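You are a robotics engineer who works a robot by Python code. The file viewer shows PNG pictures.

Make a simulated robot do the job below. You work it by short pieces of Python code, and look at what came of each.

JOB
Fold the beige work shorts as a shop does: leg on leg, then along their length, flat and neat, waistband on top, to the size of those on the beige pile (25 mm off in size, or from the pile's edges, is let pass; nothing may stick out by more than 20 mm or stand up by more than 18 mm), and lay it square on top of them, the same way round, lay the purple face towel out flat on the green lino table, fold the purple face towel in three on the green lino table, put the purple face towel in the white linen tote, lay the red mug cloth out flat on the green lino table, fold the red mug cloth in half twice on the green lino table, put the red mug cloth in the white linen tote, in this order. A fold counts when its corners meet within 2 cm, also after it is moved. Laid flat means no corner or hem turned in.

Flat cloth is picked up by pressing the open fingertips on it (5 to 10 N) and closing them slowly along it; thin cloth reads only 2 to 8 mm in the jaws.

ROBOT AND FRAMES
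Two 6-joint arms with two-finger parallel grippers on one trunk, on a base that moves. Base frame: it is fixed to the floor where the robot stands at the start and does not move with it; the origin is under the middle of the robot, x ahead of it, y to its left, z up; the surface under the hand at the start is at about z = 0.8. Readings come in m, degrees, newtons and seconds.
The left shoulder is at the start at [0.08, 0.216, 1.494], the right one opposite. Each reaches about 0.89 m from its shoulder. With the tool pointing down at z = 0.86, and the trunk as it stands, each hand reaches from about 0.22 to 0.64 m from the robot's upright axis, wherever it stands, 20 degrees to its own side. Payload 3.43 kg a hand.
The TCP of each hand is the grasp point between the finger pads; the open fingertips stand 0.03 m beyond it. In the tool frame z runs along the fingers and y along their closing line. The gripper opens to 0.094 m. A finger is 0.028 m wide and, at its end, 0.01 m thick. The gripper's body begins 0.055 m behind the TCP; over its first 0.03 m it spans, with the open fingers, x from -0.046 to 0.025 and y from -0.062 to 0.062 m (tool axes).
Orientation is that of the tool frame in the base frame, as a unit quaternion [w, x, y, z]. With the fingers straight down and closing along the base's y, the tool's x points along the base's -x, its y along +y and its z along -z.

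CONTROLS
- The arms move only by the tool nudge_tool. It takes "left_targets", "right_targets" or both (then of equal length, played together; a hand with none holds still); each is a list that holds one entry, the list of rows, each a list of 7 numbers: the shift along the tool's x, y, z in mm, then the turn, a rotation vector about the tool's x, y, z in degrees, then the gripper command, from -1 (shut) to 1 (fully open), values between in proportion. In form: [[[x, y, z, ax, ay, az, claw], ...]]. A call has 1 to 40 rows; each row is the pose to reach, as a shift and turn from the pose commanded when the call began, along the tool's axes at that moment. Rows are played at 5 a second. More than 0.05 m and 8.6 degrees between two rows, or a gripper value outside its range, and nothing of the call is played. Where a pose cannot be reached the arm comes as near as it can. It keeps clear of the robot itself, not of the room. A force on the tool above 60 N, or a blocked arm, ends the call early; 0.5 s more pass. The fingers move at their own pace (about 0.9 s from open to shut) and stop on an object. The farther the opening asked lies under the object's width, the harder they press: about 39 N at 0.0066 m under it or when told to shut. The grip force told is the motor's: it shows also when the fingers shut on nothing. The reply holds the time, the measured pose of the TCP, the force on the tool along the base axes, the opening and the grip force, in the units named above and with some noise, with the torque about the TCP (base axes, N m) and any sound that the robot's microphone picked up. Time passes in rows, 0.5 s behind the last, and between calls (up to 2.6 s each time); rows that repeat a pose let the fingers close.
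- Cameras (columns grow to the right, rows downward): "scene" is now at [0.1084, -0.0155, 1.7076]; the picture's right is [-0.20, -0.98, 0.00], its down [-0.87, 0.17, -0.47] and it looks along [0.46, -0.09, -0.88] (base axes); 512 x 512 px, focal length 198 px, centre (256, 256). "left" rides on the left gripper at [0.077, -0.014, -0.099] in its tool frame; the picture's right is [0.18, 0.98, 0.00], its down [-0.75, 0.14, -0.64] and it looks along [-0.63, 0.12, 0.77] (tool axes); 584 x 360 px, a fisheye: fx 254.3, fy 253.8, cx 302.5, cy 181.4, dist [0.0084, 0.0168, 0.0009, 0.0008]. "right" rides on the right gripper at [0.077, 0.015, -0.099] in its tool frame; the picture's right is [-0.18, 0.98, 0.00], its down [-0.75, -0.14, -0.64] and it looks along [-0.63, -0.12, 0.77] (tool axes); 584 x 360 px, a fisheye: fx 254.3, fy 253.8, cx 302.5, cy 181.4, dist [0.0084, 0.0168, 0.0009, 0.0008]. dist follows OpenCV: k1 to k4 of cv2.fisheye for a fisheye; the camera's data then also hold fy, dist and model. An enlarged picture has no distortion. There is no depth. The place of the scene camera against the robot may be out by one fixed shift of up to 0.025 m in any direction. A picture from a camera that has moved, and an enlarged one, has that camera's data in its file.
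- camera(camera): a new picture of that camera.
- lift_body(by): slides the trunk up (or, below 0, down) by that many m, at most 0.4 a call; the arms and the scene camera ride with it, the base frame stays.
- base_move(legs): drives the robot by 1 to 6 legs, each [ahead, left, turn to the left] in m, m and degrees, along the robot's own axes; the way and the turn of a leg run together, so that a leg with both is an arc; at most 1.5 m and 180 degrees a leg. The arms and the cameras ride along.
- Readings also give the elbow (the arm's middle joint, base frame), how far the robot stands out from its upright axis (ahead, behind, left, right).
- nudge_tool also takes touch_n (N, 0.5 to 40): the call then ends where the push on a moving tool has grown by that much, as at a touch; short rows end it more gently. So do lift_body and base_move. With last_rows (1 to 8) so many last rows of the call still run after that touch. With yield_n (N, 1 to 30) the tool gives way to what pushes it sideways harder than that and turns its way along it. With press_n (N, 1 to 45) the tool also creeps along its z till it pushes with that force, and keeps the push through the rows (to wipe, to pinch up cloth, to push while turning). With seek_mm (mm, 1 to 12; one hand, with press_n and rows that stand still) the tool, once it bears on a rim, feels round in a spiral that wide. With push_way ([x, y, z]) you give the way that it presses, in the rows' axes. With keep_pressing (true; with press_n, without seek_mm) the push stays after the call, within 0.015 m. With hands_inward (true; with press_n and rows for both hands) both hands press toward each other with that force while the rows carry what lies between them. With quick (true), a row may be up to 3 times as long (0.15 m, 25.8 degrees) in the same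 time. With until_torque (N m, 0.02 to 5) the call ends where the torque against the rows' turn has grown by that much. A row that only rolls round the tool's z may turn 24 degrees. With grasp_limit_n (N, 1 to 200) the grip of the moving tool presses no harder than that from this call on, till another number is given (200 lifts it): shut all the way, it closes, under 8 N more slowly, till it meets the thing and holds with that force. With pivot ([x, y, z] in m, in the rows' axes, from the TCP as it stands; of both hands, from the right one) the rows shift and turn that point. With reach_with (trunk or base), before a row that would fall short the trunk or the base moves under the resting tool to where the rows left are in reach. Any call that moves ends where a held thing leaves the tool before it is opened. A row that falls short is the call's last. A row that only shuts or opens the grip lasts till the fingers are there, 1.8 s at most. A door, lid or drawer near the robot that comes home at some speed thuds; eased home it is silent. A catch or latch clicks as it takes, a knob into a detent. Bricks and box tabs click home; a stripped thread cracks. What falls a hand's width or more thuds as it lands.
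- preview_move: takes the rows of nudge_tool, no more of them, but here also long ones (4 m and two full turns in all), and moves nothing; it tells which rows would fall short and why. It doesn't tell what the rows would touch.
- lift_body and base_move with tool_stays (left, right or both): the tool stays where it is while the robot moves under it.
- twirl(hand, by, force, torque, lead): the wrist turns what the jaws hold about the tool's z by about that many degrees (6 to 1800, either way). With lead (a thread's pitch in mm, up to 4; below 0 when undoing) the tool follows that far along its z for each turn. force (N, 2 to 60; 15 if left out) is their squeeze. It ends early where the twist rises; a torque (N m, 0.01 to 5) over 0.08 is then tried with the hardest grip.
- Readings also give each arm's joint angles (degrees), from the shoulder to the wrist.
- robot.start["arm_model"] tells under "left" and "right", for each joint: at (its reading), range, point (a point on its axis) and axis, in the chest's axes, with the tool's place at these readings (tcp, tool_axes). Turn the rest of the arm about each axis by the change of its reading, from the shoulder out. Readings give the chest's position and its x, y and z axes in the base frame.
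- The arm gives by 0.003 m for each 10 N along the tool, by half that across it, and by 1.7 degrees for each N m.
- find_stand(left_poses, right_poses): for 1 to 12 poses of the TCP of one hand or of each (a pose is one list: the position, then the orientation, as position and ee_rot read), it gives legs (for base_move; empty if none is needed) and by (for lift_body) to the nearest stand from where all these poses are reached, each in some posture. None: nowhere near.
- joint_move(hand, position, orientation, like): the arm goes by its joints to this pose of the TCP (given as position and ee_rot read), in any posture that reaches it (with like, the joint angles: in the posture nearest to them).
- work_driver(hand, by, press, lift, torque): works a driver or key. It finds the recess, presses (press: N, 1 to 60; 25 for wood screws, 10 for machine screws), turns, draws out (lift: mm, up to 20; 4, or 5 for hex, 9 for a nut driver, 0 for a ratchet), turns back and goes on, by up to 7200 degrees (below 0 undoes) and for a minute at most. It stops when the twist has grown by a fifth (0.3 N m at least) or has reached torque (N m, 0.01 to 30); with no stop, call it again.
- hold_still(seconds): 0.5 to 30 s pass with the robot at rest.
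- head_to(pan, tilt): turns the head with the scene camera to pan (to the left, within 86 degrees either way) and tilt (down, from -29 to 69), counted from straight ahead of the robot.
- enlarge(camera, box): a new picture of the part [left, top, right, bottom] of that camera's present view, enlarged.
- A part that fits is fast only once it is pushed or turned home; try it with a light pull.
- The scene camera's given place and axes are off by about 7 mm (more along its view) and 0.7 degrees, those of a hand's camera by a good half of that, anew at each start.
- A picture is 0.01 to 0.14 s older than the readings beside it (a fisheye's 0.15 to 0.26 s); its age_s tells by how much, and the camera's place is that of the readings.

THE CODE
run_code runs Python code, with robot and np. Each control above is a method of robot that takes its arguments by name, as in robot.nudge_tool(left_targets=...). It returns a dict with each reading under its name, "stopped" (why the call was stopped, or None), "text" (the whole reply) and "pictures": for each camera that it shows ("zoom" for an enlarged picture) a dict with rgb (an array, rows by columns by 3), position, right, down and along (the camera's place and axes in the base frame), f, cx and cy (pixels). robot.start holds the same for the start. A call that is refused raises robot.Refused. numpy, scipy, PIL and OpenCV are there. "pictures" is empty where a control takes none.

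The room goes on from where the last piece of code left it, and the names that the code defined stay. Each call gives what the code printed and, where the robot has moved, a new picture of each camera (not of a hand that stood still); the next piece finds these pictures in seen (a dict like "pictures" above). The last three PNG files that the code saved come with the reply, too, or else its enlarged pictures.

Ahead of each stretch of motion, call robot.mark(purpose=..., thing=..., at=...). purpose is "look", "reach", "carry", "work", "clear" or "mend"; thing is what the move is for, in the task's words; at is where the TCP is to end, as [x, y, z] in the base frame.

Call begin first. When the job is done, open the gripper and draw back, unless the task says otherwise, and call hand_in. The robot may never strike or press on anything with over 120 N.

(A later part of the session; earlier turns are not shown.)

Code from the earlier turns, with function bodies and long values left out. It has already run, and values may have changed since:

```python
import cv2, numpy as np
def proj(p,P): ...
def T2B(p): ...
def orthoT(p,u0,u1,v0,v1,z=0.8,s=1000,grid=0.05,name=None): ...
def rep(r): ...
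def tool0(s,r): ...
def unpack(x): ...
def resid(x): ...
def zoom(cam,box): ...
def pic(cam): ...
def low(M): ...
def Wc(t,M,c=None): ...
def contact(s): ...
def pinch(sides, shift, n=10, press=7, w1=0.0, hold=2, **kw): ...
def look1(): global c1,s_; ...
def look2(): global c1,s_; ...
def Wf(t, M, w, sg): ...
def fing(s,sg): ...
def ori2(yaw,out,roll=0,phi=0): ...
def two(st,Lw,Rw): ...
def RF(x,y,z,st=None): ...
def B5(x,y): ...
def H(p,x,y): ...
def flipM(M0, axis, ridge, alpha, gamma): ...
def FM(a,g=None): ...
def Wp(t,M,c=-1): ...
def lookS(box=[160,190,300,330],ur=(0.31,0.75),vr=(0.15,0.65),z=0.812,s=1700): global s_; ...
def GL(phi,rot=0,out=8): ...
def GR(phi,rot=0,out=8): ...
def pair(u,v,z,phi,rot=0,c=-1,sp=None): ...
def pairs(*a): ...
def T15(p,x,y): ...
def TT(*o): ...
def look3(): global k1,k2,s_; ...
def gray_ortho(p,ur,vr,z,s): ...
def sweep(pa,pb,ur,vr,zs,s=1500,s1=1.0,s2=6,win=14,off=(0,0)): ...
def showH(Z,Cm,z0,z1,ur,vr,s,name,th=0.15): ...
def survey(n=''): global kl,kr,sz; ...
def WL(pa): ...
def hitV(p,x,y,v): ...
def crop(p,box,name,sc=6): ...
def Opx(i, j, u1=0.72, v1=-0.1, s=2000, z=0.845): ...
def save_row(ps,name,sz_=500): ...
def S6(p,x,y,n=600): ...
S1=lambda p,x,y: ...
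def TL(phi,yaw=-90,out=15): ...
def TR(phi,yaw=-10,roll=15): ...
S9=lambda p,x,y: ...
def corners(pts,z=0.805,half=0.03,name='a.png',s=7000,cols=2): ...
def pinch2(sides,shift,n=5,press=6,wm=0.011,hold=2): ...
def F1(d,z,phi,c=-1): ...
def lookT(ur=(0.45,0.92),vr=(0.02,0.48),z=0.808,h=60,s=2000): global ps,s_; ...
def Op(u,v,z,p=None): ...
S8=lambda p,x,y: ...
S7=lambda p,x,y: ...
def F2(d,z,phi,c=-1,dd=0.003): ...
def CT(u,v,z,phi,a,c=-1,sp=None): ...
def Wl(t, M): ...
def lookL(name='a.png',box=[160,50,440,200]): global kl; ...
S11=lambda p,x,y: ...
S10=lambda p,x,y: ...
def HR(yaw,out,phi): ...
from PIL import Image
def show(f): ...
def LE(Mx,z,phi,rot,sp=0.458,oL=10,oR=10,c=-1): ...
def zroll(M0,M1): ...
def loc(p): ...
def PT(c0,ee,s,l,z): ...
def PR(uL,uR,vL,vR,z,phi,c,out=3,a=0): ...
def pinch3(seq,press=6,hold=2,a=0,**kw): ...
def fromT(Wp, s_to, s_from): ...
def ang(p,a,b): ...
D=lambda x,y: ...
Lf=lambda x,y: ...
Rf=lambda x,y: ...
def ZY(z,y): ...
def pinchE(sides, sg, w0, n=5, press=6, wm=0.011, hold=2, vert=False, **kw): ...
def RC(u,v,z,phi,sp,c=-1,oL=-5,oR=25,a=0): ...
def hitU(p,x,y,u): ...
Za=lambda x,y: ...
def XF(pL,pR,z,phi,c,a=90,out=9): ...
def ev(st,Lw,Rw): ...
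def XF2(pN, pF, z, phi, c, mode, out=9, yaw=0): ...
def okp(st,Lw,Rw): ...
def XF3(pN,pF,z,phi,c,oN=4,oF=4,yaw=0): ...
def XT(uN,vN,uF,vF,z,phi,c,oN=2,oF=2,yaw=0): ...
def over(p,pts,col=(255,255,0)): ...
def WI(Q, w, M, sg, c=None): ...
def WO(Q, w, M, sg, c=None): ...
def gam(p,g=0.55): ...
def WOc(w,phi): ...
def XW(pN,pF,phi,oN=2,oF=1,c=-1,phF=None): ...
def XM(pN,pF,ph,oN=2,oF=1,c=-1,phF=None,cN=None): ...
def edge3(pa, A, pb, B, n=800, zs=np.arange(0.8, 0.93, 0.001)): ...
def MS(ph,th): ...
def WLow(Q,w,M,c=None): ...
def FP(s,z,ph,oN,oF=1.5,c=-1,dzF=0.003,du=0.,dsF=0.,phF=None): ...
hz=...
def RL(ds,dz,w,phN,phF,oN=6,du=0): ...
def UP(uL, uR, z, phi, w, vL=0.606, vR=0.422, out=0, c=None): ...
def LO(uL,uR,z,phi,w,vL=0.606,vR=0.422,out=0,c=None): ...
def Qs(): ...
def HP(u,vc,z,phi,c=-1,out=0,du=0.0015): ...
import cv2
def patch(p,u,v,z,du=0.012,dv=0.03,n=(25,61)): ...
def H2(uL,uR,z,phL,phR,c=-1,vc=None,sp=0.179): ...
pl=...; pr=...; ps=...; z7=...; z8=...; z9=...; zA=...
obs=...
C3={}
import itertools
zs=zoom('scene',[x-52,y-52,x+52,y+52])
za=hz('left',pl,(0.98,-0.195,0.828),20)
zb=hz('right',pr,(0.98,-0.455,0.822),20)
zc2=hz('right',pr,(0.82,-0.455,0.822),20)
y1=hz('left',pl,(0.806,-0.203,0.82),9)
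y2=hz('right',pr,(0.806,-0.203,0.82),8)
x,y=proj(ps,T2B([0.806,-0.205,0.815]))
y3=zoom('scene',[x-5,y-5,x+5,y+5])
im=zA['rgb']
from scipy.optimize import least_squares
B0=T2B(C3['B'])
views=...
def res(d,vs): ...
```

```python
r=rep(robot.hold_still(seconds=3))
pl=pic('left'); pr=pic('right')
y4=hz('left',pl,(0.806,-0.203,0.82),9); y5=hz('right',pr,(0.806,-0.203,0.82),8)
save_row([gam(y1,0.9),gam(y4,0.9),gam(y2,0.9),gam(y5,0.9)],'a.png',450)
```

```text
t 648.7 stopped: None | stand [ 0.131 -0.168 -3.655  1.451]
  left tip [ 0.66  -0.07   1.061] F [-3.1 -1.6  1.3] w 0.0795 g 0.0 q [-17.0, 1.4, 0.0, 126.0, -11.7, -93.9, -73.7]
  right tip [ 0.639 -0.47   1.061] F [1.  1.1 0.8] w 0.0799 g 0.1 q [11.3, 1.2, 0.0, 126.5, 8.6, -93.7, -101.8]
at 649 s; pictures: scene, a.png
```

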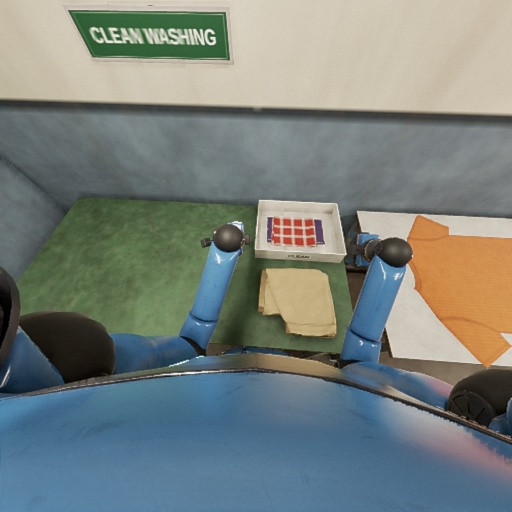

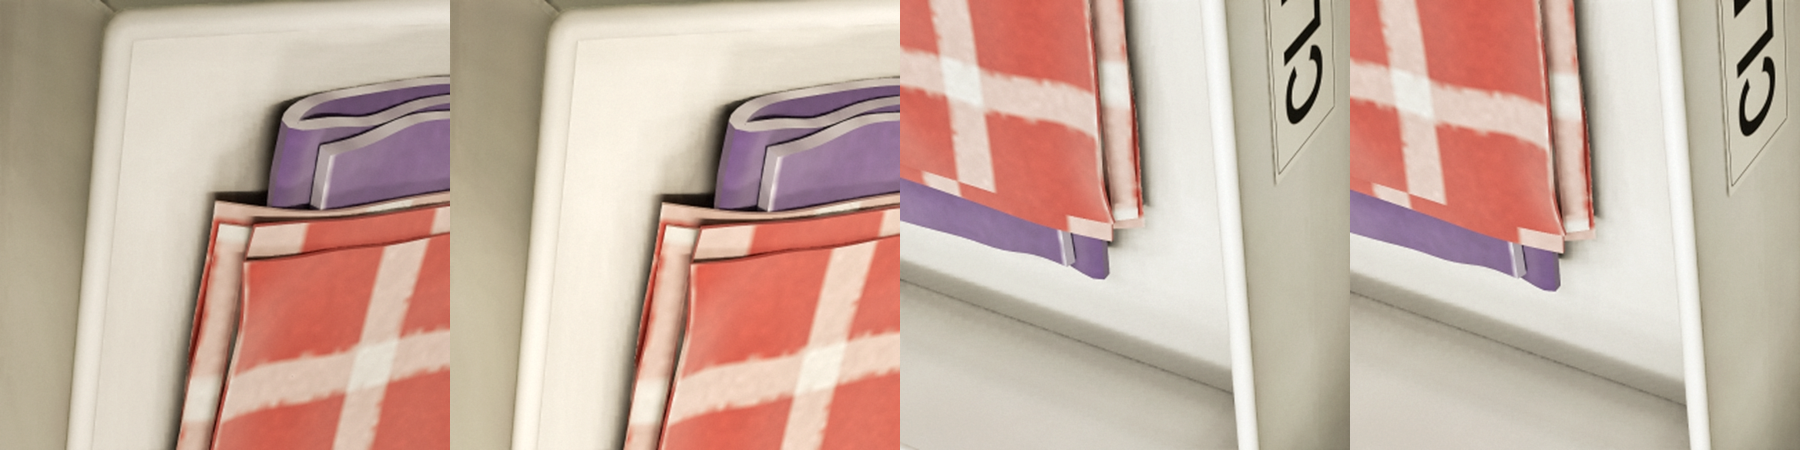

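```python
def track(p,q,x,y,h=14,s=30):
    g=lambda im: cv2.GaussianBlur(im['rgb'].astype(np.float32)[...,1],(0,0),1.0)
    A_,B_=g(p),g(q); x=int(round(x)); y=int(round(y))
    m=cv2.matchTemplate(B_[y-h-s:y+h+s,x-h-s:x+h+s],A_[y-h:y+h,x-h:x+h],cv2.TM_CCOEFF_NORMED)
    j,i=np.unravel_index(m.argmax(),m.shape); f=lambda a,b,c:(a-c)/(2*(a-2*b+c))
    return np.array([i-s+f(*m[j,i-1:i+2]),j-s+f(*m[j-1:j+2,i])]),m.max()
k=584/600
for p,q,b,a in ((y1,y4,(288,268),(328,348)),(y2,y5,(327,303),(283,298))):
    tb=track(p,q,b[0]*k,b[1]*k); ta=track(p,q,a[0]*k,a[1]*k); sc=np.linalg.norm(B0-p['position'])/p['f']*1000
    print(tb,ta,'change mm',((ta[0]-tb[0])*sc).round(2),p['f'],q['f'])
```

```text
(array([-4.097,  2.484]), np.float32(0.9908135)) (array([-4.034,  2.83 ]), np.float32(0.9942496)) change mm [0.01 0.07] 2178.6 2178.6
(array([ 1.63 , 15.111]), np.float32(0.9800299)) (array([ 1.325, 15.262]), np.float32(0.9890452)) change mm [-0.08  0.04] 2178.6 2178.6
at 649 s; pictures: none, as the robot has not moved
```

Request:
hand_in()

```text
Handed in.
```

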